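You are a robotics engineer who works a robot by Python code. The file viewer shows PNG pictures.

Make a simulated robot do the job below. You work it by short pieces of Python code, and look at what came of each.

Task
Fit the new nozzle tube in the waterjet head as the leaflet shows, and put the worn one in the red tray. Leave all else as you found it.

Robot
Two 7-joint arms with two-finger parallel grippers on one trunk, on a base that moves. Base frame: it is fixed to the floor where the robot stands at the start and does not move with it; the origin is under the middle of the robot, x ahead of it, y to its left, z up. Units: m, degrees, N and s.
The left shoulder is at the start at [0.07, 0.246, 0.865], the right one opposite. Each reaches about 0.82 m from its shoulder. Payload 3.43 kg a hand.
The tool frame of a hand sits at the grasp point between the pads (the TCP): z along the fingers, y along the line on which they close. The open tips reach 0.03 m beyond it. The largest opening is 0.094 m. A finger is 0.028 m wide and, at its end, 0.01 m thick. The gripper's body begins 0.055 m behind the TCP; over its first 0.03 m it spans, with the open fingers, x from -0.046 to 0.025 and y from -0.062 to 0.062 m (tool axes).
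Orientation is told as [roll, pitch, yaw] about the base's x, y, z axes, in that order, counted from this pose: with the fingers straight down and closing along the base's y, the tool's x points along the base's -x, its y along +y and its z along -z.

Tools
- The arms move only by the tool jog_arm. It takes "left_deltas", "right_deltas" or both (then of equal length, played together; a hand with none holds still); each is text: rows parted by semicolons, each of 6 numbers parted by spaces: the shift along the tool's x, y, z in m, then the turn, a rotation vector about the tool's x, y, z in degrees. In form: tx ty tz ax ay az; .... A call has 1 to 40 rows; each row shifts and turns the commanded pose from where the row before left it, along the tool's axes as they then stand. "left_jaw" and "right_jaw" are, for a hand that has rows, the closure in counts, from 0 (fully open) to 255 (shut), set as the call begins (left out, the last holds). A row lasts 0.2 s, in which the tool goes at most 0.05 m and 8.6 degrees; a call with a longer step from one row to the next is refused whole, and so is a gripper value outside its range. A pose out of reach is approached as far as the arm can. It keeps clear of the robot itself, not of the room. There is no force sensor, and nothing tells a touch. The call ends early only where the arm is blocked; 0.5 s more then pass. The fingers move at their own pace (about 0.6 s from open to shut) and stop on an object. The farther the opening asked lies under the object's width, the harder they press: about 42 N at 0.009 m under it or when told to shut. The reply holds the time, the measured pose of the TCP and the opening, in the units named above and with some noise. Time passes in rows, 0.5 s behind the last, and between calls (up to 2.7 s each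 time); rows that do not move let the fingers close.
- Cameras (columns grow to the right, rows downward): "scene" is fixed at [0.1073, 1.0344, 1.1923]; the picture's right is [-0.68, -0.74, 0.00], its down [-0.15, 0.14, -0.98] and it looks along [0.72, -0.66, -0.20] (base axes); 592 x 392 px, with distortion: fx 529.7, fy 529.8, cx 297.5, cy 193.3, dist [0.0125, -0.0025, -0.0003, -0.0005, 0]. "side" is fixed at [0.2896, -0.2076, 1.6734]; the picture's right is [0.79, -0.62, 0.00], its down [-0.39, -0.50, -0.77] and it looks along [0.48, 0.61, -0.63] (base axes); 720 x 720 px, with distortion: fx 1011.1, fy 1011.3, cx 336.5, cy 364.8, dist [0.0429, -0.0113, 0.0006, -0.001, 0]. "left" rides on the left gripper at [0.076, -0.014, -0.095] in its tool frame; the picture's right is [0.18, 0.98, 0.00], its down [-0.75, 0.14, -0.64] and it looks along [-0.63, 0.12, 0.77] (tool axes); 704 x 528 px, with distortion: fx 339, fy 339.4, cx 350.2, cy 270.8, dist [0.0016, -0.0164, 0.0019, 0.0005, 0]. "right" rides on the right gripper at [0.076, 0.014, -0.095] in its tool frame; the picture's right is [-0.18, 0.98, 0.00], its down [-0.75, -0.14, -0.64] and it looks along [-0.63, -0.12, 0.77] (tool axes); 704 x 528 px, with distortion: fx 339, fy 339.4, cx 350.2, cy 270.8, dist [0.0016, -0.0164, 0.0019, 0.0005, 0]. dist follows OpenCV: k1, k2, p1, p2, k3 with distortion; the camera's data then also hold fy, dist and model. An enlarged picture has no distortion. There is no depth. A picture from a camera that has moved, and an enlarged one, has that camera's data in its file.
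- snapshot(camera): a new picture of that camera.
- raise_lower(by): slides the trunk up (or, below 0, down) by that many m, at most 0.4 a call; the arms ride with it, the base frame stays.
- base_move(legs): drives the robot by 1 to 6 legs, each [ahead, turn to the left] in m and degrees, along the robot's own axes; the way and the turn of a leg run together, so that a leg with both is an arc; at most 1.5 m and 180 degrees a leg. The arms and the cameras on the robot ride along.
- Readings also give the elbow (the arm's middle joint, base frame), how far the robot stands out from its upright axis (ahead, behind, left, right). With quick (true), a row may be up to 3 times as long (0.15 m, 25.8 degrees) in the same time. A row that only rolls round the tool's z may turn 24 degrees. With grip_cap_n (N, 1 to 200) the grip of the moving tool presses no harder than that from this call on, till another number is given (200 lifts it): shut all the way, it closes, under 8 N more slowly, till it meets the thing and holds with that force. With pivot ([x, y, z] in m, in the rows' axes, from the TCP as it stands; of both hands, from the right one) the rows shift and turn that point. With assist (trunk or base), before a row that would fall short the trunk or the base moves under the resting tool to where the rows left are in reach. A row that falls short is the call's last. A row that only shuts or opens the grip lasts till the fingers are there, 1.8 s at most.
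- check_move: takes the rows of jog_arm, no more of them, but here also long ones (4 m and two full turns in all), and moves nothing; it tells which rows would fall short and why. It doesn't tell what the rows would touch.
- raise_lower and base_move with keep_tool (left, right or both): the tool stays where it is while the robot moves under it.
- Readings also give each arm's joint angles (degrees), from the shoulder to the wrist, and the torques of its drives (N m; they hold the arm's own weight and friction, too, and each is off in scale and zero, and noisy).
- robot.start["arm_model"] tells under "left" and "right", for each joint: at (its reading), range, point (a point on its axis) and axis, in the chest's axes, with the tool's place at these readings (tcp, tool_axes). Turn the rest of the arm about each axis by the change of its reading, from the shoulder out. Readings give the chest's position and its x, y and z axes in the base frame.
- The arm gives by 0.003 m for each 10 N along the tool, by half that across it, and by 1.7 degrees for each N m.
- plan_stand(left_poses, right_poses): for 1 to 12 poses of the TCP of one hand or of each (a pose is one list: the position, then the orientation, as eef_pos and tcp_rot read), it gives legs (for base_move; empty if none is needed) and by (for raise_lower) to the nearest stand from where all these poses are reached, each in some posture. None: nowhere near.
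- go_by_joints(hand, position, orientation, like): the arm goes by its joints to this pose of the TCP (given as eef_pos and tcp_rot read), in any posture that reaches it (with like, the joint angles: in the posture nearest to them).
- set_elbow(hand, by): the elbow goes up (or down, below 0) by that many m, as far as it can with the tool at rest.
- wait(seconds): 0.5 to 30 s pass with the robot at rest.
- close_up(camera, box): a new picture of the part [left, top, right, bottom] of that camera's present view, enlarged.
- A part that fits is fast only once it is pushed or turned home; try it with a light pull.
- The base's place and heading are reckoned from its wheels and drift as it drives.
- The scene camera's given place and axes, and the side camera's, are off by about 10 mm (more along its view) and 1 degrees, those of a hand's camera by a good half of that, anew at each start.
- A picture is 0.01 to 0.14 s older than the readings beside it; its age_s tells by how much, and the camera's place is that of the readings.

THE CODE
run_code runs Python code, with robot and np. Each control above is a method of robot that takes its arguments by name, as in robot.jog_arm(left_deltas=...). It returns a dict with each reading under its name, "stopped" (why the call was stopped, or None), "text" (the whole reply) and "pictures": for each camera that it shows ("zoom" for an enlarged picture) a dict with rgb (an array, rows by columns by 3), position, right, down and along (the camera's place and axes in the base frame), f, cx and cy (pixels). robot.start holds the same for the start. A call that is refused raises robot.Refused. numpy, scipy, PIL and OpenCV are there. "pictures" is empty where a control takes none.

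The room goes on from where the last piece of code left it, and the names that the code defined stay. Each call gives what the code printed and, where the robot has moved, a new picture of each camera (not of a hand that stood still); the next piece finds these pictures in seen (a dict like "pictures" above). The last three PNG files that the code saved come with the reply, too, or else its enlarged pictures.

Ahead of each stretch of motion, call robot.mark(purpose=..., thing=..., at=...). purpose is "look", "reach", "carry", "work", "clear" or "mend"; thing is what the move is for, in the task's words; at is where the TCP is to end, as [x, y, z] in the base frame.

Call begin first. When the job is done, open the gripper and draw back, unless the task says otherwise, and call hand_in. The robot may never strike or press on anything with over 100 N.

Request:
begin()

```text
The code runs in /workdir/runs/start0.
time: 0.0
left_eef_pos: [0.4857, 0.3657, 1.0983]
left_tcp_rot: [0.0, -0.1, 0.1]
left_opening: 0.0937
left_joint angles: [157.6, 8.3, -9.9, 40.9, 62.0, -155.1, 52.1]
left_joint torques: [15.46, -2.14, 0.53, -5.55, 0.05, 0.08, 0.0]
left_elbow: [0.2049, 0.2906, 1.1195]
right_eef_pos: [0.3543, -0.053, 1.0763]
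right_tcp_rot: [0.0, 0.0, 0.0]
right_opening: 0.094
right_joint angles: [169.6, 11.4, 53.3, 75.9, 34.7, -135.3, 98.6]
right_joint torques: [8.16, 3.13, 2.1, -7.4, -0.04, 0.0, 0.06]
right_elbow: [0.1378, -0.2789, 1.144]
trunk travel left (down, up): [-0.445, 0.395]
robot x, y, heading: [0.0014, 0.0018, 0.1]
stands out: [0.546, 0.272, 0.428, 0.358]
chest position: [0.0008, 0.0011, 0.8651]
chest axes: [[1.0, 0.0, -0.0001], [0.0, 1.0, -0.0001], [0.0001, 0.0001, 1.0]]
at 0 s; pictures: scene, right, left, side
```

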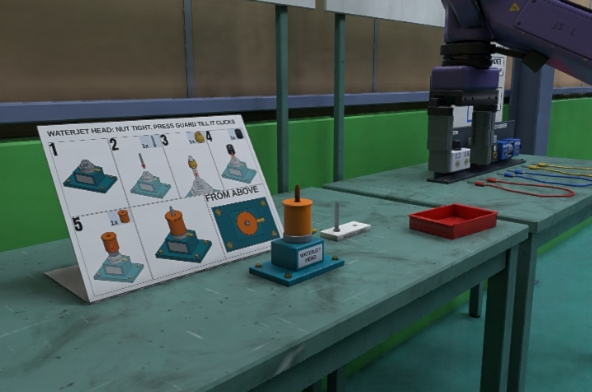

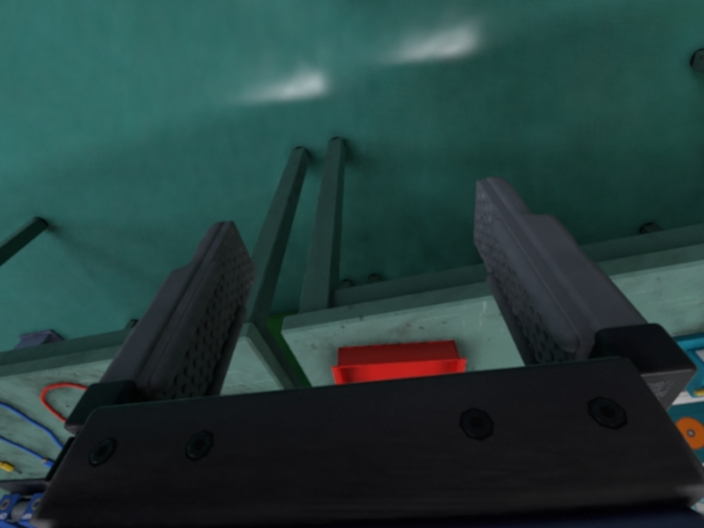

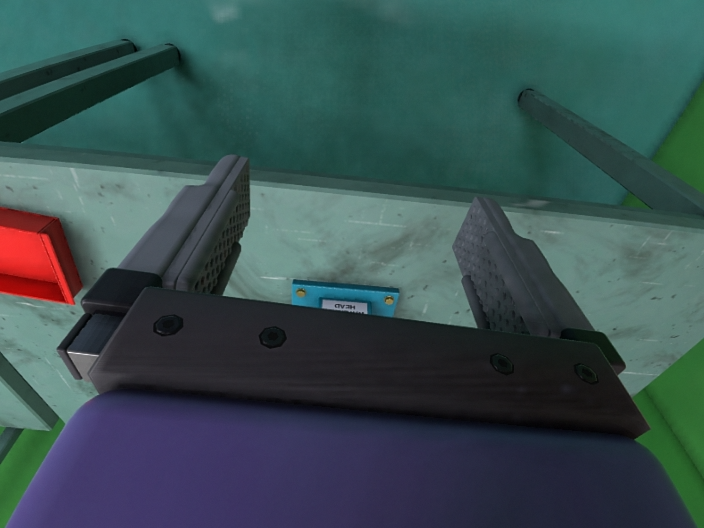

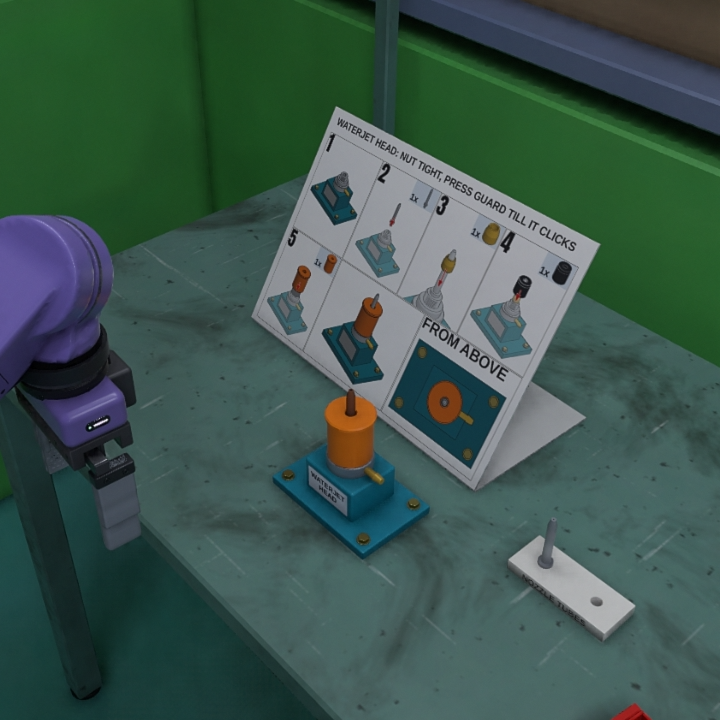

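```python
print(robot.start.keys())
from PIL import Image
def cu(cam, box, name):
    r = robot.close_up(camera=cam, box=box)
    p = r['pictures']['zoom']
    Image.fromarray(p['rgb']).save(name)
    print(name, p['rgb'].shape, {k:v for k,v in p.items() if k!='rgb'})
    return p
z1=cu('side',[295,100,455,260],'a.png')
z2=cu('side',[410,170,600,360],'b.png')
z3=cu('side',[250,220,430,400],'c.png')
print(robot.start['arm_model'])
```

```text
dict_keys(['stopped', 'text', 'time', 'left_eef_pos', 'left_tcp_rot', 'left_opening', 'left_joint angles', 'left_joint torques', 'left_elbow', 'right_eef_pos', 'right_tcp_rot', 'right_opening', 'right_joint angles', 'right_joint torques', 'right_elbow', 'trunk travel left (down, up)', 'robot x, y, heading', 'stands out', 'chest position', 'chest axes', 'pictures', 'arm_model'])
a.png (720, 720, 3) {'position': array([ 0.2896, -0.2076,  1.6734]), 'right': array([ 0.7882, -0.6155,  0.    ]), 'down': array([-0.3906, -0.5001, -0.7729]), 'along': array([ 0.4757,  0.6091, -0.6346]), 'f': 4554.5, 'cx': 186.6, 'cy': 1190.7, 'age_s': 0.102}
b.png (720, 720, 3) {'position': array([ 0.2896, -0.2076,  1.6734]), 'right': array([ 0.7882, -0.6155,  0.    ]), 'down': array([-0.3906, -0.5001, -0.7729]), 'along': array([ 0.4757,  0.6091, -0.6346]), 'f': 3836.7, 'cx': -278.4, 'cy': 738.1, 'age_s': 0.102}
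c.png (720, 720, 3) {'position': array([ 0.2896, -0.2076,  1.6734]), 'right': array([ 0.7882, -0.6155,  0.    ]), 'down': array([-0.3906, -0.5001, -0.7729]), 'along': array([ 0.4757,  0.6091, -0.6346]), 'f': 4046.2, 'cx': 345.9, 'cy': 579.0, 'age_s': 0.102}
{'left': {'at': [157.55, 8.26, -9.86, 40.86, 62.03, -155.14, 52.11], 'range': [[-66.0, 170.0], [-23.0, 147.0], [-147.0, 147.0], [2.0, 144.0], [-164.0, 164.0], [-164.0, 164.0], [-172.0, 172.0]], 'point': [[0.0699, 0.177, 0.0001], [0.0699, 0.2462, 0.0001], [0.1027, 0.2587, 0.0795], [0.206, 0.2928, 0.2531], [0.2868, 0.3153, 0.3259], [0.4859, 0.3652, 0.4239], [0.4859, 0.3653, 0.3689]], 'axis': [[0.0, -1.0, -0.0001], [-0.9243, 0.0, 0.3817], [-0.3777, -0.1437, -0.9147], [-0.2123, 0.975, -0.0655], [-0.8753, -0.2195, -0.4309], [-0.6839, -0.5319, 0.4994], [-0.0007, -0.0006, 1.0]], 'slides': [False, False, False, False, False, False, False], 'tcp': [0.486, 0.3653, 0.2339], 'tool_axes': [[-1.0, 0.0003, -0.0007], [0.0003, 1.0, 0.0006], [0.0007, 0.0006, -1.0]]}, 'right': {'at': [169.6, 11.44, 53.29, 75.86, 34.74, -135.27, 98.6], 'range': [[-66.0, 170.0], [-23.0, 147.0], [-147.0, 147.0], [2.0, 144.0], [-164.0, 164.0], [-164.0, 164.0], [-172.0, 172.0]], 'point': [[0.0699, -0.1771, 0.0001], [0.0699, -0.2464, 0.0001], [0.0853, -0.2636, 0.0838], [0.1394, -0.2805, 0.2806], [0.2086, -0.2155, 0.3382], [0.3544, -0.0533, 0.4025], [0.3545, -0.0533, 0.3475]], 'axis': [[0.0, -1.0, -0.0001], [0.9836, 0.0, -0.1804], [0.1768, -0.1984, 0.964], [-0.7671, 0.5859, 0.2613], [0.6411, 0.7135, 0.2826], [0.8563, 0.1296, -0.5], [0.0002, 0.0, -1.0]], 'slides': [False, False, False, False, False, False, False], 'tcp': [0.3545, -0.0533, 0.2125], 'tool_axes': [[-1.0, -0.0001, -0.0002], [-0.0001, 1.0, 0.0], [0.0002, 0.0, -1.0]]}}
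at 0 s; pictures: a.png, b.png, c.png
```

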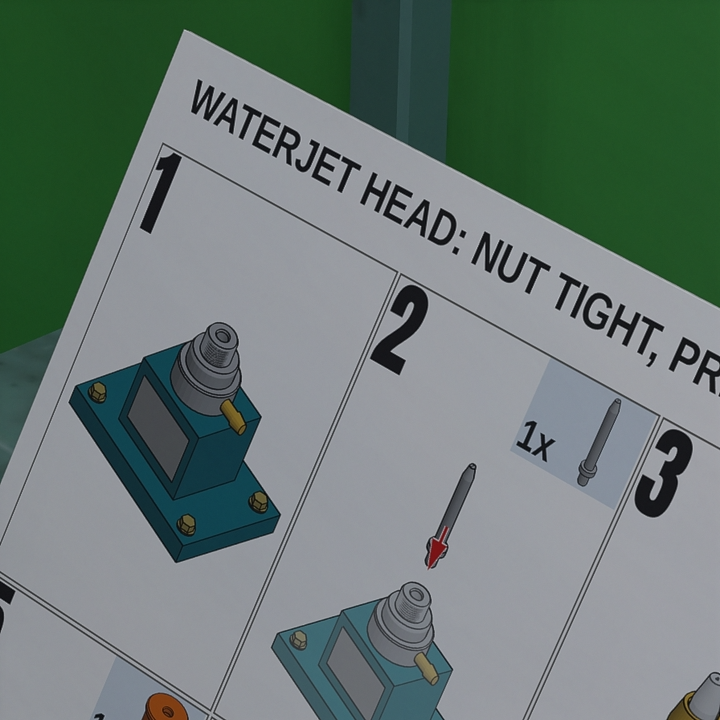

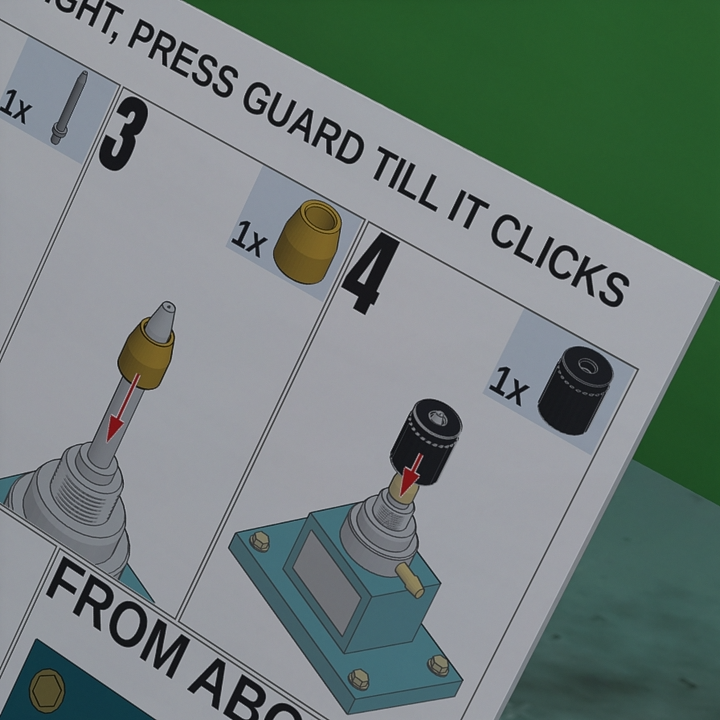

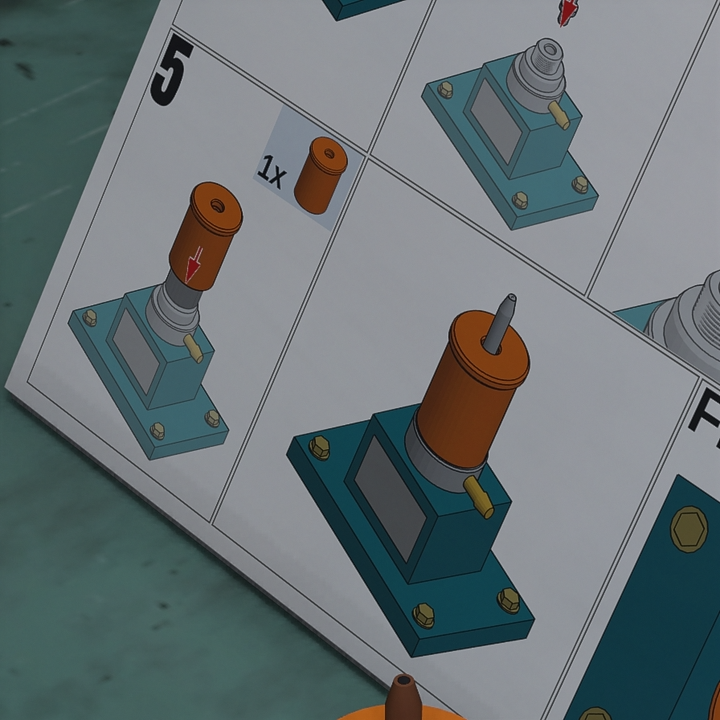

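```python
zs_head=cu('side',[265,380,445,560],'a.png')
zs_hold=cu('side',[495,505,645,655],'b.png')
zc_head=cu('scene',[240,175,380,295],'c.png')
```

```text
a.png (720, 720, 3) {'position': array([ 0.2896, -0.2076,  1.6734]), 'right': array([ 0.7882, -0.6155,  0.    ]), 'down': array([-0.3906, -0.5001, -0.7729]), 'along': array([ 0.4757,  0.6091, -0.6346]), 'f': 4044.3, 'cx': 285.9, 'cy': -60.0, 'age_s': 0.102}
b.png (720, 720, 3) {'position': array([ 0.2896, -0.2076,  1.6734]), 'right': array([ 0.7882, -0.6155,  0.    ]), 'down': array([-0.3906, -0.5001, -0.7729]), 'along': array([ 0.4757,  0.6091, -0.6346]), 'f': 4872.1, 'cx': -760.8, 'cy': -672.0, 'age_s': 0.102}
c.png (393, 592, 3) {'position': array([0.1073, 1.0344, 1.1923]), 'right': array([-0.6775, -0.7355,  0.    ]), 'down': array([-0.1483,  0.1366, -0.9795]), 'along': array([ 0.7204, -0.6636, -0.2017]), 'f': 1733.0, 'cx': 254.9, 'cy': 59.8, 'age_s': 0.064}
at 0 s; pictures: a.png, b.png, c.png
```

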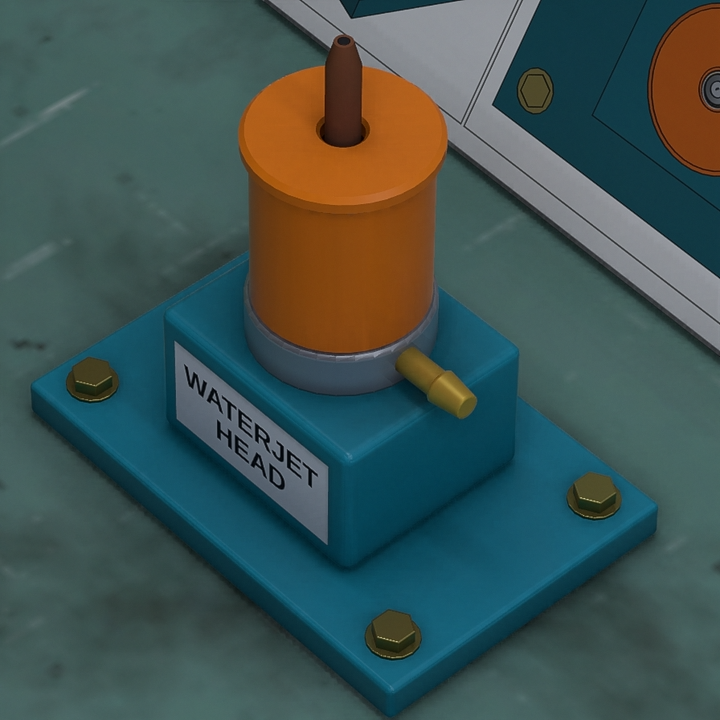

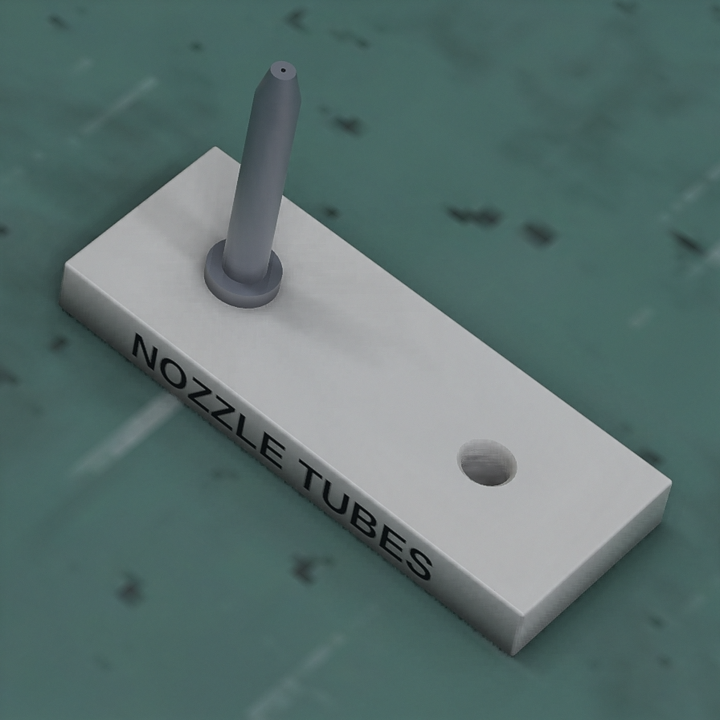

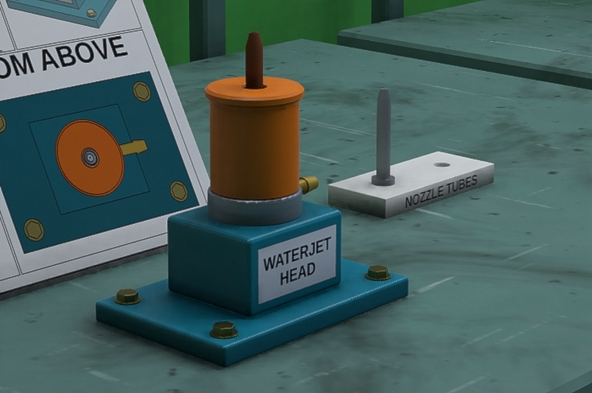

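```python
zc_l=cu('scene',[100,115,260,215],'a.png')
zc_l2=cu('scene',[70,180,290,305],'b.png')
zc_tray=cu('scene',[390,170,530,270],'c.png')
```

```text
a.png (393, 592, 3) {'position': array([0.1073, 1.0344, 1.1923]), 'right': array([-0.6775, -0.7355,  0.    ]), 'down': array([-0.1483,  0.1366, -0.9795]), 'along': array([ 0.7204, -0.6636, -0.2017]), 'f': 1965.0, 'cx': 730.9, 'cy': 301.1, 'age_s': 0.064}
b.png (393, 592, 3) {'position': array([0.1073, 1.0344, 1.1923]), 'right': array([-0.6775, -0.7355,  0.    ]), 'down': array([-0.1483,  0.1366, -0.9795]), 'along': array([ 0.7204, -0.6636, -0.2017]), 'f': 1429.2, 'cx': 612.1, 'cy': 63.4, 'age_s': 0.064}
c.png (393, 592, 3) {'position': array([0.1073, 1.0344, 1.1923]), 'right': array([-0.6775, -0.7355,  0.    ]), 'down': array([-0.1483,  0.1366, -0.9795]), 'along': array([ 0.7204, -0.6636, -0.2017]), 'f': 2080.8, 'cx': -341.6, 'cy': 91.3, 'age_s': 0.064}
at 0 s; pictures: a.png, b.png, c.png
```

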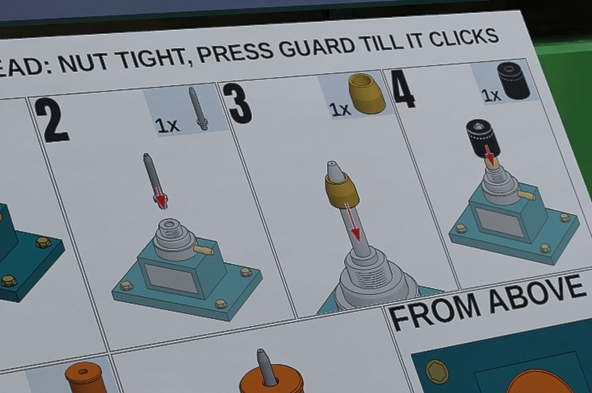

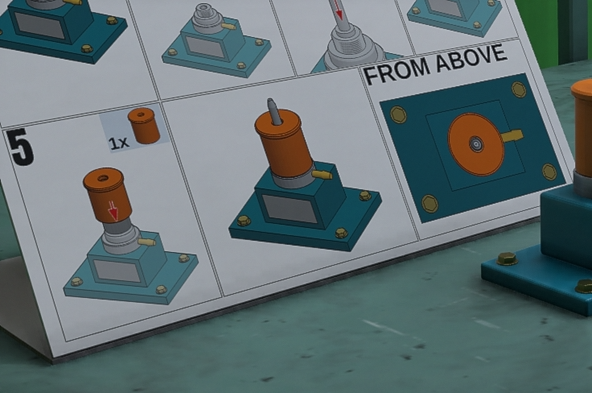

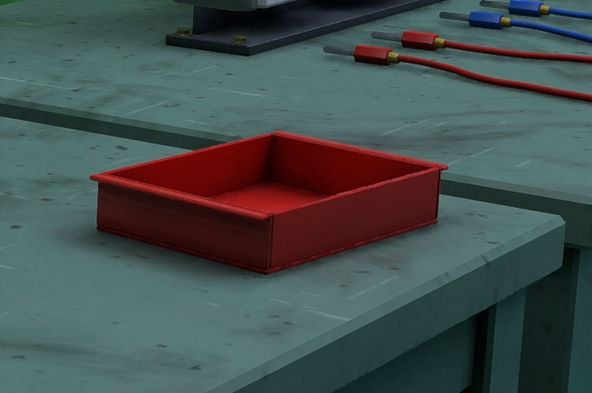

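```python
import cv2
from scipy.spatial.transform import Rotation as Rot
np.set_printoptions(precision=4,suppress=True,linewidth=160)
print({k:v for k,v in robot.start['pictures']['left'].items() if k!='rgb'})
def ray(p,u,v):
    if 'dist' in p and p['dist'] is not None:
        K=np.array([[p['f'],0,p['cx']],[0,p.get('fy',p['f']),p['cy']],[0,0,1]])
        x,y=cv2.undistortPoints(np.array([[[u,v]]],float),K,np.array(p['dist'],float))[0,0]
    else:
        x,y=(u-p['cx'])/p['f'],(v-p['cy'])/p['f']
    d=np.array(p['along'])+x*np.array(p['right'])+y*np.array(p['down'])
    return np.array(p['position'],float),d/np.linalg.norm(d)
def tri(*obs):
    A=np.zeros((3,3));b=np.zeros(3);rs=[]
    for p,u,v in obs:
        o,d=ray(p,u,v);M=np.eye(3)-np.outer(d,d);A+=M;b+=M@o;rs.append((o,M))
    X=np.linalg.solve(A,b)
    return X,[round(float(np.linalg.norm(M@(X-o)))*1000,1) for o,M in rs]
def onz(p,u,v,z):
    o,d=ray(p,u,v);return o+d*(z-o[2])/d[2]
def proj(p,X):
    X=np.array(X,float)-np.array(p['position'])
    c=np.array([X@p['right'],X@p['down'],X@p['along']])
    if 'dist' in p and p['dist'] is not None:
        K=np.array([[p['f'],0,p['cx']],[0,p.get('fy',p['f']),p['cy']],[0,0,1]])
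        return cv2.projectPoints(c[None],np.zeros(3),np.zeros(3),K,np.array(p['dist'],float))[0][0,0]
    return np.array([p['cx']+p['f']*c[0]/c[2],p['cy']+p['f']*c[1]/c[2]])
for n,o in dict(tip=((zs_head,344,40),(zc_head,254,33)),gtop=((zs_head,343,131),(zc_head,255,86)),
  b1=((zs_head,92,372),(zc_head,223,325)),b2=((zs_head,393,626),(zc_head,377,269)),
  c1=((zs_head,32,387),(zc_head,224,348)),c2=((zs_head,391,695),(zc_head,409,279)),
  c1b=((zs_head,32,413),(zc_head,225,366)),
  blk1=((zs_head,166,302),(zc_head,251,243)),blk2=((zs_head,347,455),(zc_head,341,212)),
  ntip=((zs_hold,283,70),(zc_head,384,89)),hole=((zs_hold,487,463),(zc_head,441,164)),
  h1=((zs_hold,66,264),(zc_head,386,199)),h2=((zs_hold,524,616),(zc_head,494,164)),h3=((zs_hold,216,147),(zc_head,329,185)),h1b=((zs_hold,59,306),(zc_head,386,218)),
  ).items(): print(n,*tri(*o))
```

```text
{'position': array([0.4095, 0.3531, 1.1932]), 'right': array([-0.1842,  0.9829,  0.0003]), 'down': array([0.7533, 0.1409, 0.6425]), 'along': array([ 0.6314,  0.1186, -0.7663]), 'f': 339.0, 'cx': 350.2, 'cy': 270.8, 'fy': 339.4, 'dist': array([ 0.0016, -0.0164,  0.0019,  0.0005,  0.    ]), 'model': 'radial', 'age_s': 0.035}
tip [0.7861 0.401  1.0084] [10.0, 10.0]
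gtop [0.7857 0.4    0.9785] [10.3, 10.3]
b1 [0.7454 0.4597 0.8666] [9.9, 9.9]
b2 [0.7527 0.3347 0.8675] [9.8, 9.8]
c1 [0.7323 0.4705 0.8604] [10.1, 10.1]
c2 [0.7408 0.3205 0.8614] [9.6, 9.6]
c1b [0.7317 0.4702 0.8506] [10.2, 10.2]
blk1 [0.7529 0.4351 0.9058] [7.8, 7.8]
blk2 [0.7573 0.3611 0.9062] [9.0, 9.0]
ntip [0.8789 0.1958 0.9309] [10.3, 10.3]
hole [0.8827 0.1308 0.8663] [10.5, 10.5]
h1 [0.8521 0.221  0.8653] [9.9, 9.9]
h2 [0.8594 0.1011 0.866 ] [10.0, 10.0]
h3 [0.9018 0.2244 0.8649] [10.1, 10.1]
h1b [0.8518 0.2207 0.8522] [10.1, 10.1]
at 0 s; pictures: none, as the robot has not moved
```

```python
S0=robot.start['pictures']
zs_f=cu('side',[30,420,170,560],'a.png')
zl=cu('left',[200,140,530,340],'b.png')
zr=cu('right',[190,160,570,420],'c.png')
sc,sd=S0['scene'],S0['side']
for n,o in dict(lf_tl=((sd,336,107),(sc,37,126)),lf_tr=((sd,600,244),(sc,241,114)),lf_bl=((sd,252,318),(sc,90,302)),lf_br=((sd,474,490),(sc,286,246))).items(): print(n,*tri(*o))
print('edge',onz(sd,142,522,0.85),onz(sd,335,718,0.85))
print('edge left cam',onz(S0['left'],0,155,0.85),onz(S0['left'],704,222,0.85))
print('edge right cam',onz(S0['right'],283,330,0.85),onz(S0['right'],704,240,0.85))
print('tray',onz(S0['right'],333,368,0.88),onz(S0['right'],467,359,0.88),onz(S0['left'],52,218,0.88),onz(S0['left'],82,287,0.88))
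print('tray scene',[onz(zc_tray,u,v,0.89) for u,v in [(91,177),(269,216),(447,166),(274,131)]])
print('tray side',onz(sd,634,705,0.88))
```

```text
a.png (720, 720, 3) {'position': array([ 0.2896, -0.2076,  1.6734]), 'right': array([ 0.7882, -0.6155,  0.    ]), 'down': array([-0.3906, -0.5001, -0.7729]), 'along': array([ 0.4757,  0.6091, -0.6346]), 'f': 5211.9, 'cx': 1573.5, 'cy': -282.8, 'age_s': 0.102}
b.png (525, 704, 3) {'position': array([0.4095, 0.3531, 1.1932]), 'right': array([-0.1842,  0.9829,  0.0003]), 'down': array([0.7533, 0.1409, 0.6425]), 'along': array([ 0.6314,  0.1186, -0.7663]), 'f': 721.0, 'cx': 320.5, 'cy': 328.5, 'age_s': 0.035}
c.png (525, 704, 3) {'position': array([ 0.2789, -0.0376,  1.1729]), 'right': array([ 0.1851,  0.9827, -0.0006]), 'down': array([ 0.754 , -0.1416,  0.6413]), 'along': array([ 0.6301, -0.1192, -0.7673]), 'f': 625.8, 'cx': 296.6, 'cy': 227.7, 'age_s': 0.024}
lf_tl [1.0366 0.7515 1.1151] [10.6, 10.6]
lf_tr [1.0501 0.3261 1.1186] [11.3, 11.3]
lf_bl [0.8875 0.7435 0.8527] [11.0, 11.0]
lf_br [0.9037 0.3234 0.8513] [10.9, 10.9]
edge [0.5779 0.5015 0.85  ] [0.5987 0.1902 0.85  ]
edge left cam [0.6034 0.0165 0.85  ] [0.5383 0.8085 0.85  ]
edge right cam [ 0.6359 -0.2044  0.85  ] [0.5733 0.3282 0.85  ]
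tray [ 0.6984 -0.1427  0.88  ] [0.7121 0.0512 0.88  ] [0.6531 0.0724 0.88  ] [0.7554 0.0734 0.88  ]
tray scene [array([0.8235, 0.0216, 0.89  ]), array([0.7025, 0.023 , 0.89  ]), array([ 0.6922, -0.162 ,  0.89  ]), array([ 0.8166, -0.1707,  0.89  ])]
tray side [0.8013 0.0257 0.88  ]
at 0 s; pictures: a.png, b.png, c.png
```

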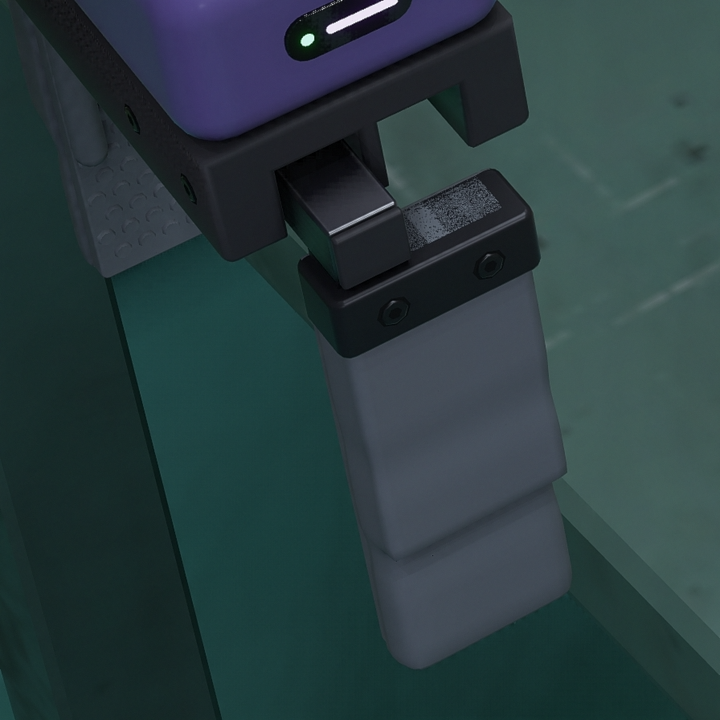

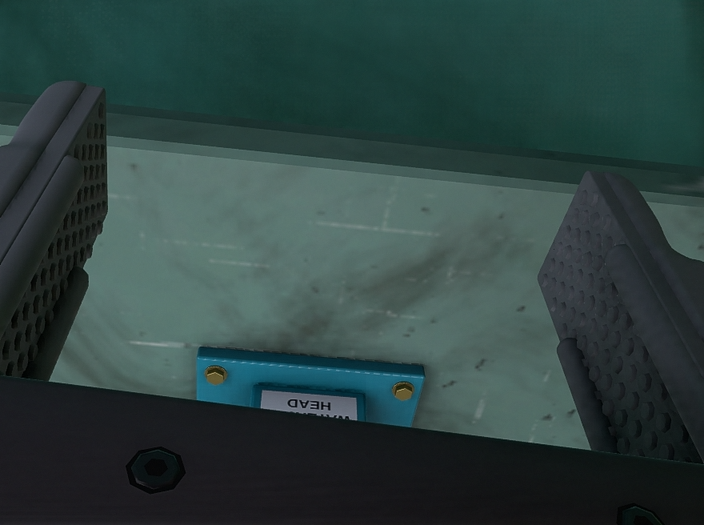

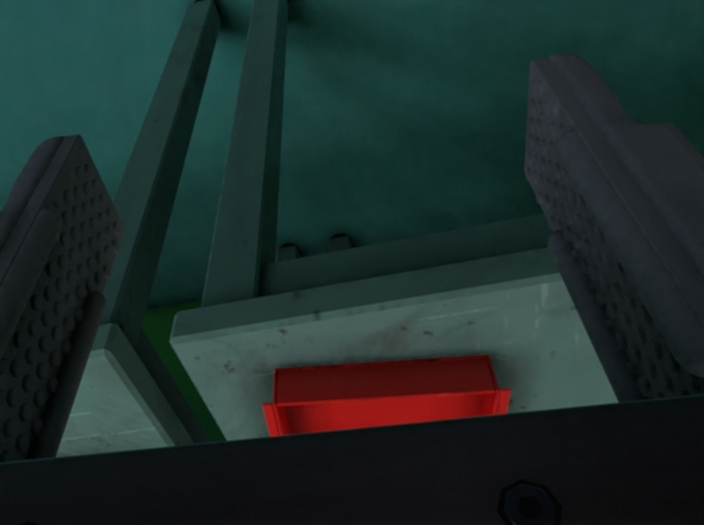

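```python
T0=np.array(robot.start['left_eef_pos'])
for d in [(-.014,.047,-.03),(-.014,-.047,-.03),(-.014,-.057,-.03),(.014,-.057,-.03),(.014,.047,-.03),(.014,-.047,-.03)]:
    print(d,proj(zs_f,T0+d),proj(zl,T0+d))
print('b1',tri((zs_head,92,372),(zl,403,391)),tri((zc_head,223,325),(zl,403,391)))
print('b2',tri((zs_head,393,626),(zl,215,375)),tri((zc_head,377,269),(zl,215,375)))
zl2=cu('left',[0,150,160,330],'a.png')
zs_t=cu('side',[590,600,720,720],'b.png')
zc_r=cu('scene',[400,30,592,200],'c.png')
```

```text
(-0.014, 0.047, -0.03) [109.8772 247.5852] [559.4898 201.6339]
(-0.014, -0.047, -0.03) [385.0884 595.6374] [ 70.9588 117.8802]
(-0.014, -0.057, -0.03) [416.7285 635.6518] [ 14.0457 108.123 ]
(0.014, -0.057, -0.03) [580.0916 548.9368] [ 25.574  237.7299]
(0.014, 0.047, -0.03) [265.9746 173.2424] [509.7578 310.8828]
(0.014, -0.047, -0.03) [547.7385 510.2414] [ 75.6233 245.2916]
b1 (array([0.7529, 0.477 , 0.8333]), [0.9, 0.9]) (array([0.732 , 0.4703, 0.8706]), [12.1, 12.1])
b2 (array([0.7579, 0.3457, 0.8377]), [1.3, 1.3]) (array([0.7371, 0.3497, 0.873 ]), [11.7, 11.7])
a.png (525, 704, 3) {'position': array([0.4095, 0.3531, 1.1932]), 'right': array([-0.1842,  0.9829,  0.0003]), 'down': array([0.7533, 0.1409, 0.6425]), 'along': array([ 0.6314,  0.1186, -0.7663]), 'f': 964.7, 'cx': 1119.2, 'cy': 355.0, 'age_s': 0.035}
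b.png (720, 720, 3) {'position': array([ 0.2896, -0.2076,  1.6734]), 'right': array([ 0.7882, -0.6155,  0.    ]), 'down': array([-0.3906, -0.5001, -0.7729]), 'along': array([ 0.4757,  0.6091, -0.6346]), 'f': 5643.3, 'cx': -1405.8, 'cy': -1274.6, 'age_s': 0.102}
c.png (393, 592, 3) {'position': array([0.1073, 1.0344, 1.1923]), 'right': array([-0.6775, -0.7355,  0.    ]), 'down': array([-0.1483,  0.1366, -0.9795]), 'along': array([ 0.7204, -0.6636, -0.2017]), 'f': 1225.3, 'cx': -107.6, 'cy': 376.8, 'age_s': 0.064}
at 0 s; pictures: a.png, b.png, c.png
```

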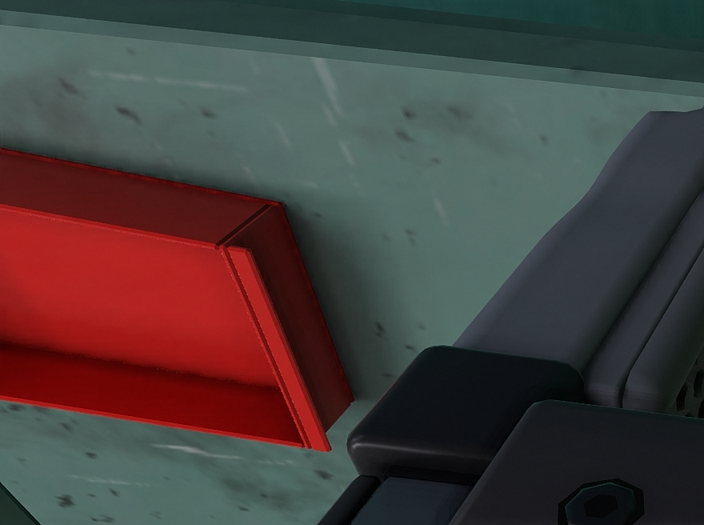

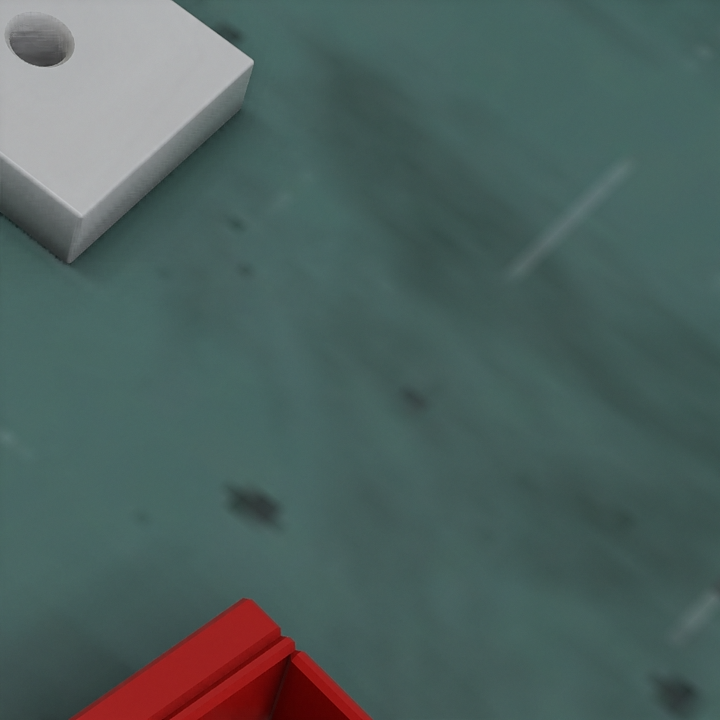

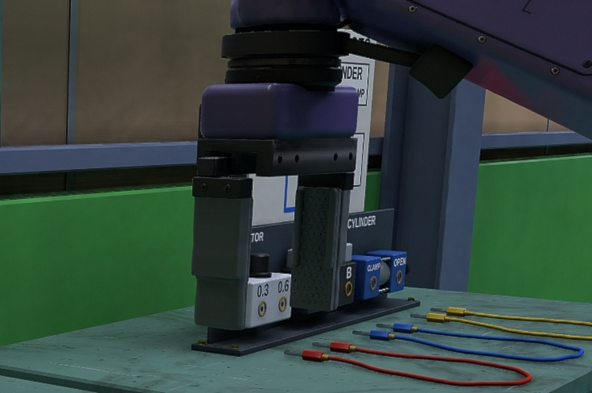

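```python
zc_f=cu('scene',[415,105,515,171],'a.png')
zc_f2=cu('scene',[415,125,515,191],'a.png')
zc_h2=cu('scene',[245,222,350,292],'b.png')
zc_h3=cu('scene',[270,178,376,248],'c.png')
```

```text
a.png (393, 592, 3) {'position': array([0.1073, 1.0344, 1.1923]), 'right': array([-0.6775, -0.7355,  0.    ]), 'down': array([-0.1483,  0.1366, -0.9795]), 'along': array([ 0.7204, -0.6636, -0.2017]), 'f': 3143.4, 'cx': -696.9, 'cy': 523.9, 'age_s': 0.064}
a.png (393, 592, 3) {'position': array([0.1073, 1.0344, 1.1923]), 'right': array([-0.6775, -0.7355,  0.    ]), 'down': array([-0.1483,  0.1366, -0.9795]), 'along': array([ 0.7204, -0.6636, -0.2017]), 'f': 3143.4, 'cx': -696.9, 'cy': 405.4, 'age_s': 0.064}
b.png (393, 592, 3) {'position': array([0.1073, 1.0344, 1.1923]), 'right': array([-0.6775, -0.7355,  0.    ]), 'down': array([-0.1483,  0.1366, -0.9795]), 'along': array([ 0.7204, -0.6636, -0.2017]), 'f': 2969.7, 'cx': 295.9, 'cy': -160.9, 'age_s': 0.064}
c.png (393, 592, 3) {'position': array([0.1073, 1.0344, 1.1923]), 'right': array([-0.6775, -0.7355,  0.    ]), 'down': array([-0.1483,  0.1366, -0.9795]), 'along': array([ 0.7204, -0.6636, -0.2017]), 'f': 2958.2, 'cx': 153.6, 'cy': 86.0, 'age_s': 0.064}
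at 0 s; pictures: a.png, b.png, c.png
```

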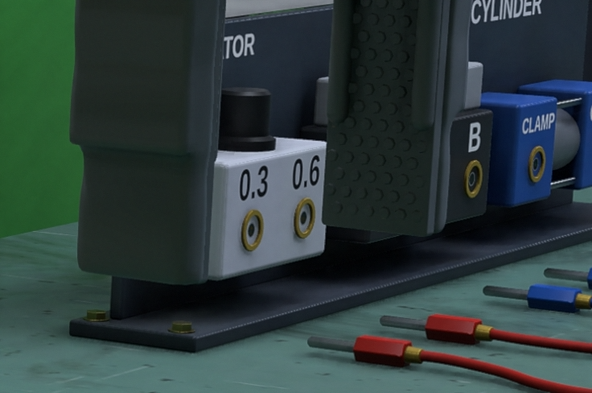

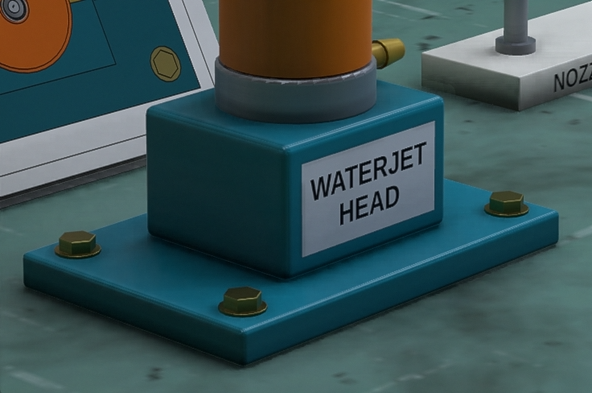

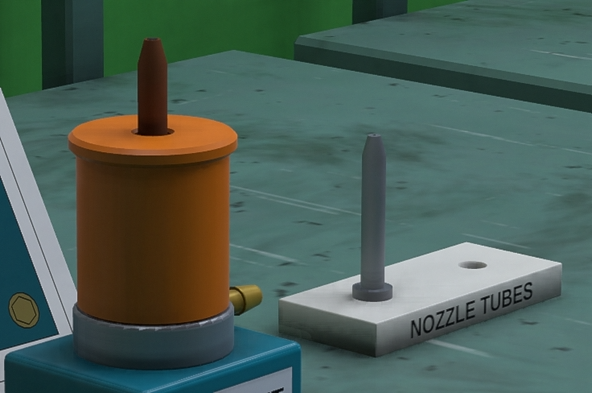

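```python
from scipy.optimize import least_squares
R0=np.diag([-1.,1,-1])
def Rtool(rpy): return Rot.from_euler('xyz',rpy,degrees=True).as_matrix()@R0
def corr(p,c):
    q=dict(p); B=np.array([p['right'],p['down'],p['along']],float).T
    u,_,vt=np.linalg.svd(B);B=u@vt
    q['position']=np.array(p['position'])+B@c[:3]
    B=B@Rot.from_rotvec(np.radians(c[3:6])).as_matrix()
    q['right'],q['down'],q['along']=B.T
    return q
OBS=[] # cam, pic, u,v, pointname or fixed xyz, sigma px
def ob(cam,p,lst,s=1.5):
    for n,u,v in lst: OBS.append((cam,p,u,v,n,s))
ob('side',zs_head,[('tip',344,40),('gtop',343,131),('b1',92,372),('b2',393,626),('b3',595,488),('lab1',175,342),('lab2',328,472),('lab3',328,544),('lab4',176,415)])
ob('scene',zc_h2,[('b1',241,293),('b2',507,196),('b4',76,236),('lab1',302,165),('lab2',435,121),('lab3',435,208),('lab4',302,257)])
ob('scene',zc_h3,[('tip',151,40),('gtop',153,132),('ntip',373,135),('hole',472,265),('h1',377,323),('h2',562,263),('h3',279,298),('h4',468,242)])
ob('side',zs_hold,[('ntip',283,70),('hole',487,463),('h1',65,264),('h2',524,616),('h3',216,146),('h4',672,481)])
ob('left',zl,[('b1',403,392),('b2',215,376),('lab4',357,398),('lab3',261,390)],1.0)
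ob('side',sd,[('lf_tl',336,107),('lf_tr',600,244),('lf_bl',252,318),('lf_br',474,490)],1)
ob('scene',sc,[('lf_tl',37,126),('lf_tr',241,114),('lf_bl',90,302),('lf_br',286,246)],1)
ob('side',zs_t,[('tr1',246,598)],3); ob('left',zl2,[('tr1',330,450),('tr2',249,249)],2); ob('scene',zc_tray,[('tr1',90,177),('tr2',265,215)],2)
ob('right',zr,[('tr2',511,390),('tr3',262,405)],2); ob('scene',zc_tray,[('tr3',448,166)],2)
Rl0=Rtool(robot.start['left_tcp_rot'])
F=lambda d,T=T0,R=Rl0: T+R@np.array(d)
ob('side',zs_f,[(F((.014,.047,.03)),103,278),(F((.014,-.057,.03)),412,676),(F((-.014,-.057,.03)),576,590)],8)
ob('left',zl,[(F((.014,.047,.03)),587,170),(F((-.014,.047,.03)),538,279),(F((.014,-.047,.03)),105,87),(F((-.014,-.047,.03)),107,217)],4)
ob('scene',zc_f2,[(F((-.014,-.047,.03)),323,226),(F((.014,-.047,.03)),434,238),(F((-.014,.057,.03)),77,272),(F((.014,.047,.03)),208,282)],6)
CAMS=['side','scene','left','right']
SAMEZ=[['b1','b2','b3','b4'],['hole','h1','h2','h3','h4'],['lab1','lab2'],['lab3','lab4'],['lf_tl','lf_tr'],['lf_bl','lf_br'],['tr1','tr2','tr3']]
SAMEXY=[['tip','gtop'],['lab1','lab4'],['lab2','lab3']]
P={}
def bundle(verbose=True):
    global C,P
    names=sorted({o[4] for o in OBS if isinstance(o[4],str)})
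    x0=[np.zeros(24)]
    for n in names:
        oo=[(o[1],o[2],o[3]) for o in OBS if isinstance(o[4],str) and o[4]==n]
        x0.append(P[n] if n in P else (tri(*oo)[0] if len(oo)>1 else onz(*oo[0],0.86)))
    x0=np.concatenate(x0)
    def f(x,ret=False):
        c={k:x[6*i:6*i+6] for i,k in enumerate(CAMS)}
        pts={n:x[24+3*i:27+3*i] for i,n in enumerate(names)}
        r=[];cache={}
        for cam,p,u,v,n,s in OBS:
            if id(p) not in cache: cache[id(p)]=corr(p,c[cam])
            r.append((proj(cache[id(p)],pts[n] if isinstance(n,str) else n)-[u,v])/s)
        if ret: return c,pts,r
        for k in CAMS:
            sp,sa=(0.008,0.7) if k in('side','scene') else (0.004,0.4)
            r.append(c[k][:3]/np.array([sp,sp,1.5*sp]));r.append(c[k][3:]/sa)
        for g in SAMEZ:
            z=np.array([pts[n][2] for n in g]);r.append((z-z.mean())/0.0002)
        for g in SAMEXY:
            z=np.array([pts[n][:2] for n in g]);r.append(((z-z.mean(0))/0.0003).ravel())
        return np.concatenate(r)
    s=least_squares(f,x0,x_scale=np.r_[np.tile([.01]*3+[1]*3,4),np.ones(len(x0)-24)*.01])
    C,P,r=f(s.x,True)
    cov=np.linalg.inv(s.jac.T@s.jac);sd_=np.sqrt(np.diag(cov))
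    print('cost',s.cost,len(s.fun)-len(s.x))
    for k in CAMS: print(k,C[k])
    if verbose:
        for i,n in enumerate(names): print(n,P[n],sd_[24+3*i:27+3*i])
    for o,e in zip(OBS,r):
        if np.abs(e).max()>1.5: print('res',o[0],o[4],e*o[5])
bundle()
```

```text
cost 24.629832852199502 85
side [ 0.0003 -0.0035  0.011   0.096  -0.164  -0.1891]
scene [ 0.0152  0.0055  0.0127 -0.3549 -0.2975 -0.079 ]
left [-0.0038  0.0049 -0.0027 -0.7063 -0.8102  0.0812]
right [-0.0008 -0.0041  0.0051  0.3596 -0.1558 -0.266 ]
b1 [0.7392 0.4596 0.8661] [0.0024 0.0016 0.0021]
b2 [0.7471 0.3366 0.8662] [0.0025 0.0013 0.0021]
b3 [0.8209 0.3414 0.8662] [0.0031 0.0017 0.0021]
b4 [0.8125 0.4651 0.8662] [0.0034 0.0022 0.0021]
gtop [0.7802 0.4009 0.9754] [0.0025 0.0015 0.0016]
h1 [0.8467 0.2251 0.8629] [0.0034 0.0018 0.0026]
h2 [0.8549 0.1066 0.8629] [0.0037 0.0023 0.0026]
h3 [0.8961 0.2284 0.8629] [0.0038 0.002  0.0026]
h4 [0.9038 0.1099 0.8629] [0.0041 0.0024 0.0027]
hole [0.8777 0.1359 0.8629] [0.0038 0.0022 0.0026]
lab1 [0.746  0.4293 0.8978] [0.0024 0.0015 0.0019]
lab2 [0.7497 0.3672 0.8977] [0.0024 0.0014 0.0019]
lab3 [0.7499 0.3673 0.869 ] [0.0024 0.0014 0.0021]
lab4 [0.7459 0.4295 0.869 ] [0.0024 0.0015 0.0021]
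lf_bl [0.8794 0.7386 0.8517] [0.0042 0.0037 0.003 ]
lf_br [0.8956 0.3248 0.8517] [0.004  0.0022 0.003 ]
lf_tl [1.0269 0.7448 1.1126] [0.0048 0.0041 0.0026]
lf_tr [1.0429 0.3274 1.1126] [0.0049 0.0026 0.0026]
ntip [0.8737 0.1999 0.9275] [0.0036 0.0019 0.0023]
tip [0.7803 0.4011 1.0055] [0.0024 0.0015 0.0015]
tr1 [0.8056 0.0356 0.8842] [0.0034 0.0027 0.0023]
tr2 [0.6868 0.0446 0.8844] [0.0026 0.0026 0.0023]
tr3 [ 0.6764 -0.1406  0.8843] [0.0034 0.0041 0.0023]
res scene tr2 [-2.4881  3.1346]
at 0 s; pictures: none, as the robot has not moved
```

```python
AM=robot.start['arm_model']
def fk(q,side='left',all_=False):
    m=AM[side];R=np.eye(3);t=np.zeros(3);pts=[]
    for i in range(7):
        a=np.array(m['axis'][i]);a/=np.linalg.norm(a);p=np.array(m['point'][i])
        pts.append(R@p+t)
        Ri=Rot.from_rotvec(a*np.radians(q[i]-m['at'][i])).as_matrix()
        t=t+R@(p-Ri@p);R=R@Ri
    X=R@np.array(m['tcp'])+t;Rt=R@np.array(m['tool_axes']).T
    return (X,Rt,pts) if all_ else (X,Rt)
def ik(X,Rt,q0,side='left'):
    m=AM[side];lo,hi=np.array(m['range']).T
    def f(q):
        x,r=fk(q,side)
        return np.r_[(x-X)*1000,np.degrees(Rot.from_matrix(r@Rt.T).as_rotvec())*5,(q-q0)*0.01]
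    s=least_squares(f,np.clip(q0,lo+1,hi-1),bounds=(lo,hi))
    return s.x,np.linalg.norm(s.fun[:6])
poses=[[0.78,0.401,0.96,0,0,0],[0.78,0.401,1.08,0,0,0],[0.874,0.2,0.92,0,0,0],[0.874,0.2,1.0,0,0,0],[0.74,0.0,0.9,0,0,0],[0.70,0.55,0.88,0,0,0],[0.70,0.25,0.88,0,0,0]]
print(robot.plan_stand(left_poses=poses))
q0=np.array(robot.start['left_joint angles'])
for dx,dz in [(0.2,0.1),(0.25,0.1),(0.25,0.2),(0.28,0.15),(0.25,0.3)]:
    print('dx,dz',dx,dz);q=q0.copy()
    for p in poses:
        q,e=ik(np.array(p[:3])-[dx,0,0.865+dz],R0,q);print('  ',p[:3],np.round(q),round(e,2),fk(q,all_=True)[2][3]+[dx,0,0.865+dz])
```

```text
{'stopped': None, 'text': 'legs: [[0.375, 0.0]]\nby: 0.1', 'legs': [[0.375, 0.0]], 'by': 0.1, 'pictures': {}}
dx,dz 0.2 0.1
   [0.78, 0.401, 0.96] [143.   7. -19.  63.  35. -96.   9.] 0.01 [0.4645 0.2895 1.1771]
   [0.78, 0.401, 1.08] [ 139.   11.  -13.   34.   48. -131.   31.] 0.01 [0.4765 0.308  1.1605]
   [0.874, 0.2, 0.92] [ 116.   -7.  -10.   24.   49. -113.   39.] 0.0 [0.5417 0.218  1.0651]
   [0.874, 0.2, 1.0] [ 116.   -5.   -8.   11.   57. -131.   51.] 16.5 [0.5416 0.2254 1.0672]
   [0.74, 0.0, 0.9] [147. -23.  15.  70.  35. -85.  46.] 0.01 [0.4391 0.1262 1.1692]
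   [0.7, 0.55, 0.88] [150.  29. -21.  73.  10. -81.  -5.] 0.0 [0.4192 0.3936 1.1668]
   [0.7, 0.25, 0.88] [159.   1.  -0. 101.  18. -68.  18.] 0.0 [0.4019 0.2497 1.2245]
dx,dz 0.25 0.1
   [0.78, 0.401, 0.96] [154.   7. -18.  79.  28. -89.   6.] 0.01 [0.4689 0.2906 1.2111]
   [0.78, 0.401, 1.08] [ 155.    8.  -16.   59.   39. -117.   21.] 0.0 [0.4662 0.2969 1.2115]
   [0.874, 0.2, 0.92] [136. -10.  -8.  58.  41. -94.  27.] 0.0 [0.5406 0.2002 1.1492]
   [0.874, 0.2, 1.0] [ 136.   -7.   -6.   45.   46. -112.   38.] 0.0 [0.5407 0.2122 1.1517]
   [0.74, 0.0, 0.9] [157. -23.  19.  84.  36. -79.  44.] 0.0 [0.4468 0.1241 1.1968]
   [0.7, 0.55, 0.88] [160.  28. -27.  86.   6. -75.  -8.] 0.0 [0.4298 0.3922 1.1916]
   [0.7, 0.25, 0.88] [168.   1.  -0. 113.  17. -64.  17.] 0.0 [0.4113 0.2494 1.2414]
dx,dz 0.25 0.2
   [0.78, 0.401, 0.96] [147.   6. -19.  87.  26. -71.  -3.] 0.01 [0.4979 0.2869 1.2917]
   [0.78, 0.401, 1.08] [155.   6. -20.  77.  31. -93.   7.] 0.0 [0.4683 0.2839 1.3126]
   [0.874, 0.2, 0.92] [129. -12.  -8.  65.  37. -77.  19.] 0.0 [0.5581 0.1926 1.2235]
   [0.874, 0.2, 1.0] [135. -10.  -7.  60.  39. -90.  25.] 0.0 [0.543 0.199 1.246]
   [0.74, 0.0, 0.9] [147. -23.  21.  89.  25. -61.  41.] 0.0 [0.4853 0.1233 1.2707]
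   [0.7, 0.55, 0.88] [151.  32. -25.  89.  -0. -59. -12.] 0.0 [0.4595 0.4121 1.2593]
   [0.7, 0.25, 0.88] [155.   2.   0. 117.   9. -44.  13.] 0.0 [0.4698 0.2541 1.3144]
dx,dz 0.28 0.15
   [0.78, 0.401, 0.96] [158.   8. -18.  92.  21. -76.   1.] 0.01 [0.4847 0.294  1.2686]
   [0.78, 0.401, 1.08] [ 162.    7.  -18.   78.   30. -100.   12.] 0.0 [0.4631 0.2905 1.2795]
   [0.874, 0.2, 0.92] [140. -11.  -5.  74.  35. -79.  20.] 0.0 [0.5552 0.1953 1.2151]
   [0.874, 0.2, 1.0] [144.  -9.  -4.  67.  38. -93.  28.] 0.0 [0.5407 0.2029 1.2305]
   [0.74, 0.0, 0.9] [159. -23.  23.  95.  31. -67.  41.] 0.0 [0.4708 0.1223 1.2491]
   [0.7, 0.55, 0.88] [161.  29. -31.  95.   1. -64. -13.] 0.0 [0.4534 0.3988 1.2403]
   [0.7, 0.25, 0.88] [167.   1.  -0. 122.  13. -51.  14.] 0.0 [0.4462 0.2498 1.2897]
dx,dz 0.25 0.3
   [0.78, 0.401, 0.96] [136.   6. -19.  90.  27. -56. -12.] 0.01 [0.5381 0.2875 1.3532]
   [0.78, 0.401, 1.08] [148.   4. -21.  86.  30. -74.  -4.] 0.0 [0.4947 0.2765 1.3958]
   [0.874, 0.2, 0.92] [119. -13. -10.  65.  36. -65.  13.] 0.0 [0.5825 0.1876 1.2761]
   [0.874, 0.2, 1.0] [128. -12.  -9.  66.  38. -75.  17.] 0.0 [0.5626 0.189  1.3151]
   [0.74, 0.0, 0.9] [133. -23.  20.  88.  12. -48.  43.] 0.0 [0.5317 0.1236 1.3226]
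   [0.7, 0.55, 0.88] [137.  40. -18.  87.  -9. -48. -12.] 0.0 [0.4869 0.4394 1.3047]
   [0.7, 0.25, 0.88] [138.   3.   1. 114.   0. -29.  12.] 0.0 [0.534  0.2614 1.3616]
at 0 s; pictures: scene, side
```

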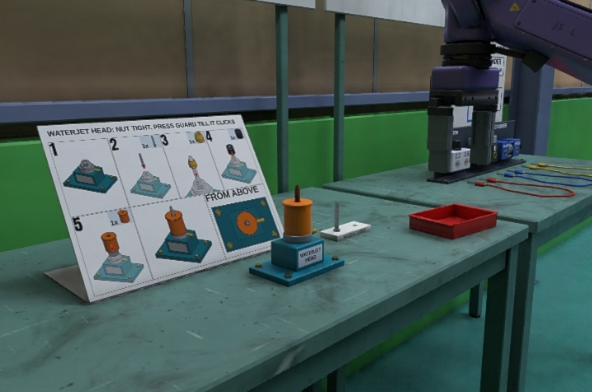

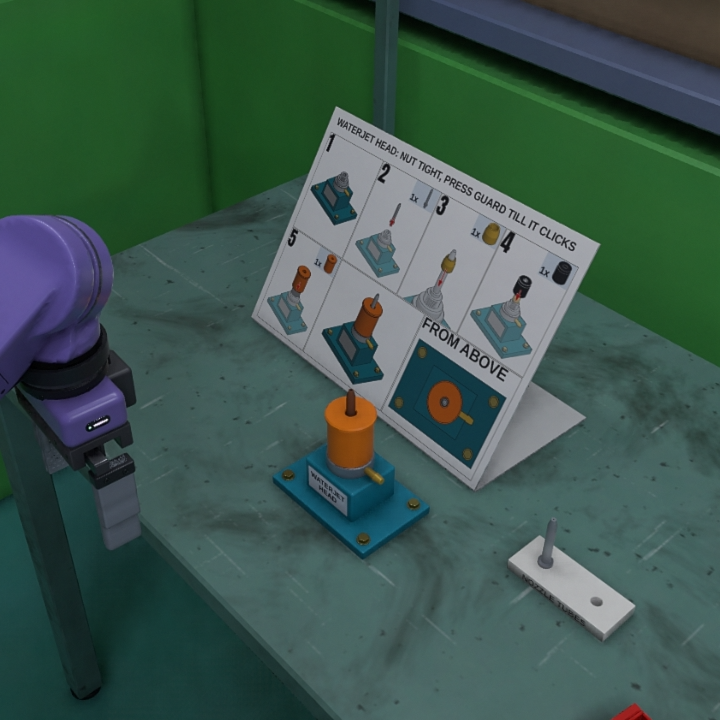

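```python
robot.mark(purpose='reach',thing='guard of the waterjet head',at=[0.79,0.255,1.098])
r=robot.raise_lower(by=0.15,keep_tool='left');print(r['text'])
r=robot.base_move(legs=[[0.25,-10]]);print(r['text'])
last=r
```

```text
time: 2.8
left_eef_pos: [0.4861, 0.3651, 1.0972]
left_tcp_rot: [0.0, -0.1, 0.1]
left_opening: 0.0937
left_joint angles: [167.1, 4.7, -14.5, 81.6, 30.6, -102.1, 16.7]
left_joint torques: [13.91, -2.53, 0.51, -6.15, -0.04, 0.16, -0.03]
left_elbow: [0.159, 0.2774, 1.2909]
right_eef_pos: [0.3549, -0.0522, 1.2269]
right_tcp_rot: [0.0, 0.0, 0.0]
right_opening: 0.094
right_joint angles: [169.6, 11.4, 53.2, 76.0, 34.6, -135.1, 98.4]
right_joint torques: [8.0, 3.51, 2.4, -7.18, -0.09, 0.06, 0.02]
right_elbow: [0.1401, -0.2808, 1.2931]
trunk travel left (down, up): [-0.595, 0.245]
robot x, y, heading: [0.0014, 0.0018, 0.1]
stands out: [0.537, 0.272, 0.428, 0.358]
chest position: [-0.0003, 0.0003, 1.0148]
chest axes: [[1.0, 0.0, -0.0001], [0.0, 1.0, -0.0001], [0.0001, 0.0001, 1.0]]
time: 5.0
left_eef_pos: [0.7902, 0.2635, 1.0975]
left_tcp_rot: [0.0, 0.2, -9.2]
left_opening: 0.0937
left_joint angles: [167.1, 4.7, -14.5, 81.6, 30.6, -102.2, 16.7]
left_joint torques: [13.79, -2.12, 0.56, -6.43, 0.08, -0.04, 0.08]
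left_elbow: [0.4561, 0.2274, 1.2891]
right_eef_pos: [0.5927, -0.1298, 1.226]
right_tcp_rot: [-0.1, 0.1, -9.2]
right_opening: 0.094
right_joint angles: [169.7, 11.4, 53.2, 76.0, 34.7, -135.2, 98.5]
right_joint torques: [8.34, 3.01, 2.2, -7.75, 0.06, -0.1, 0.08]
right_elbow: [0.3452, -0.3192, 1.2973]
trunk travel left (down, up): [-0.595, 0.245]
robot x, y, heading: [0.253, -0.0223, -9.4]
stands out: [0.539, 0.272, 0.427, 0.359]
chest position: [0.2521, -0.021, 1.0145]
chest axes: [[0.9872, -0.1598, -0.0012], [0.1598, 0.9872, 0.0], [0.0011, -0.0002, 1.0]]
at 5 s; pictures: scene, right, left, side
```

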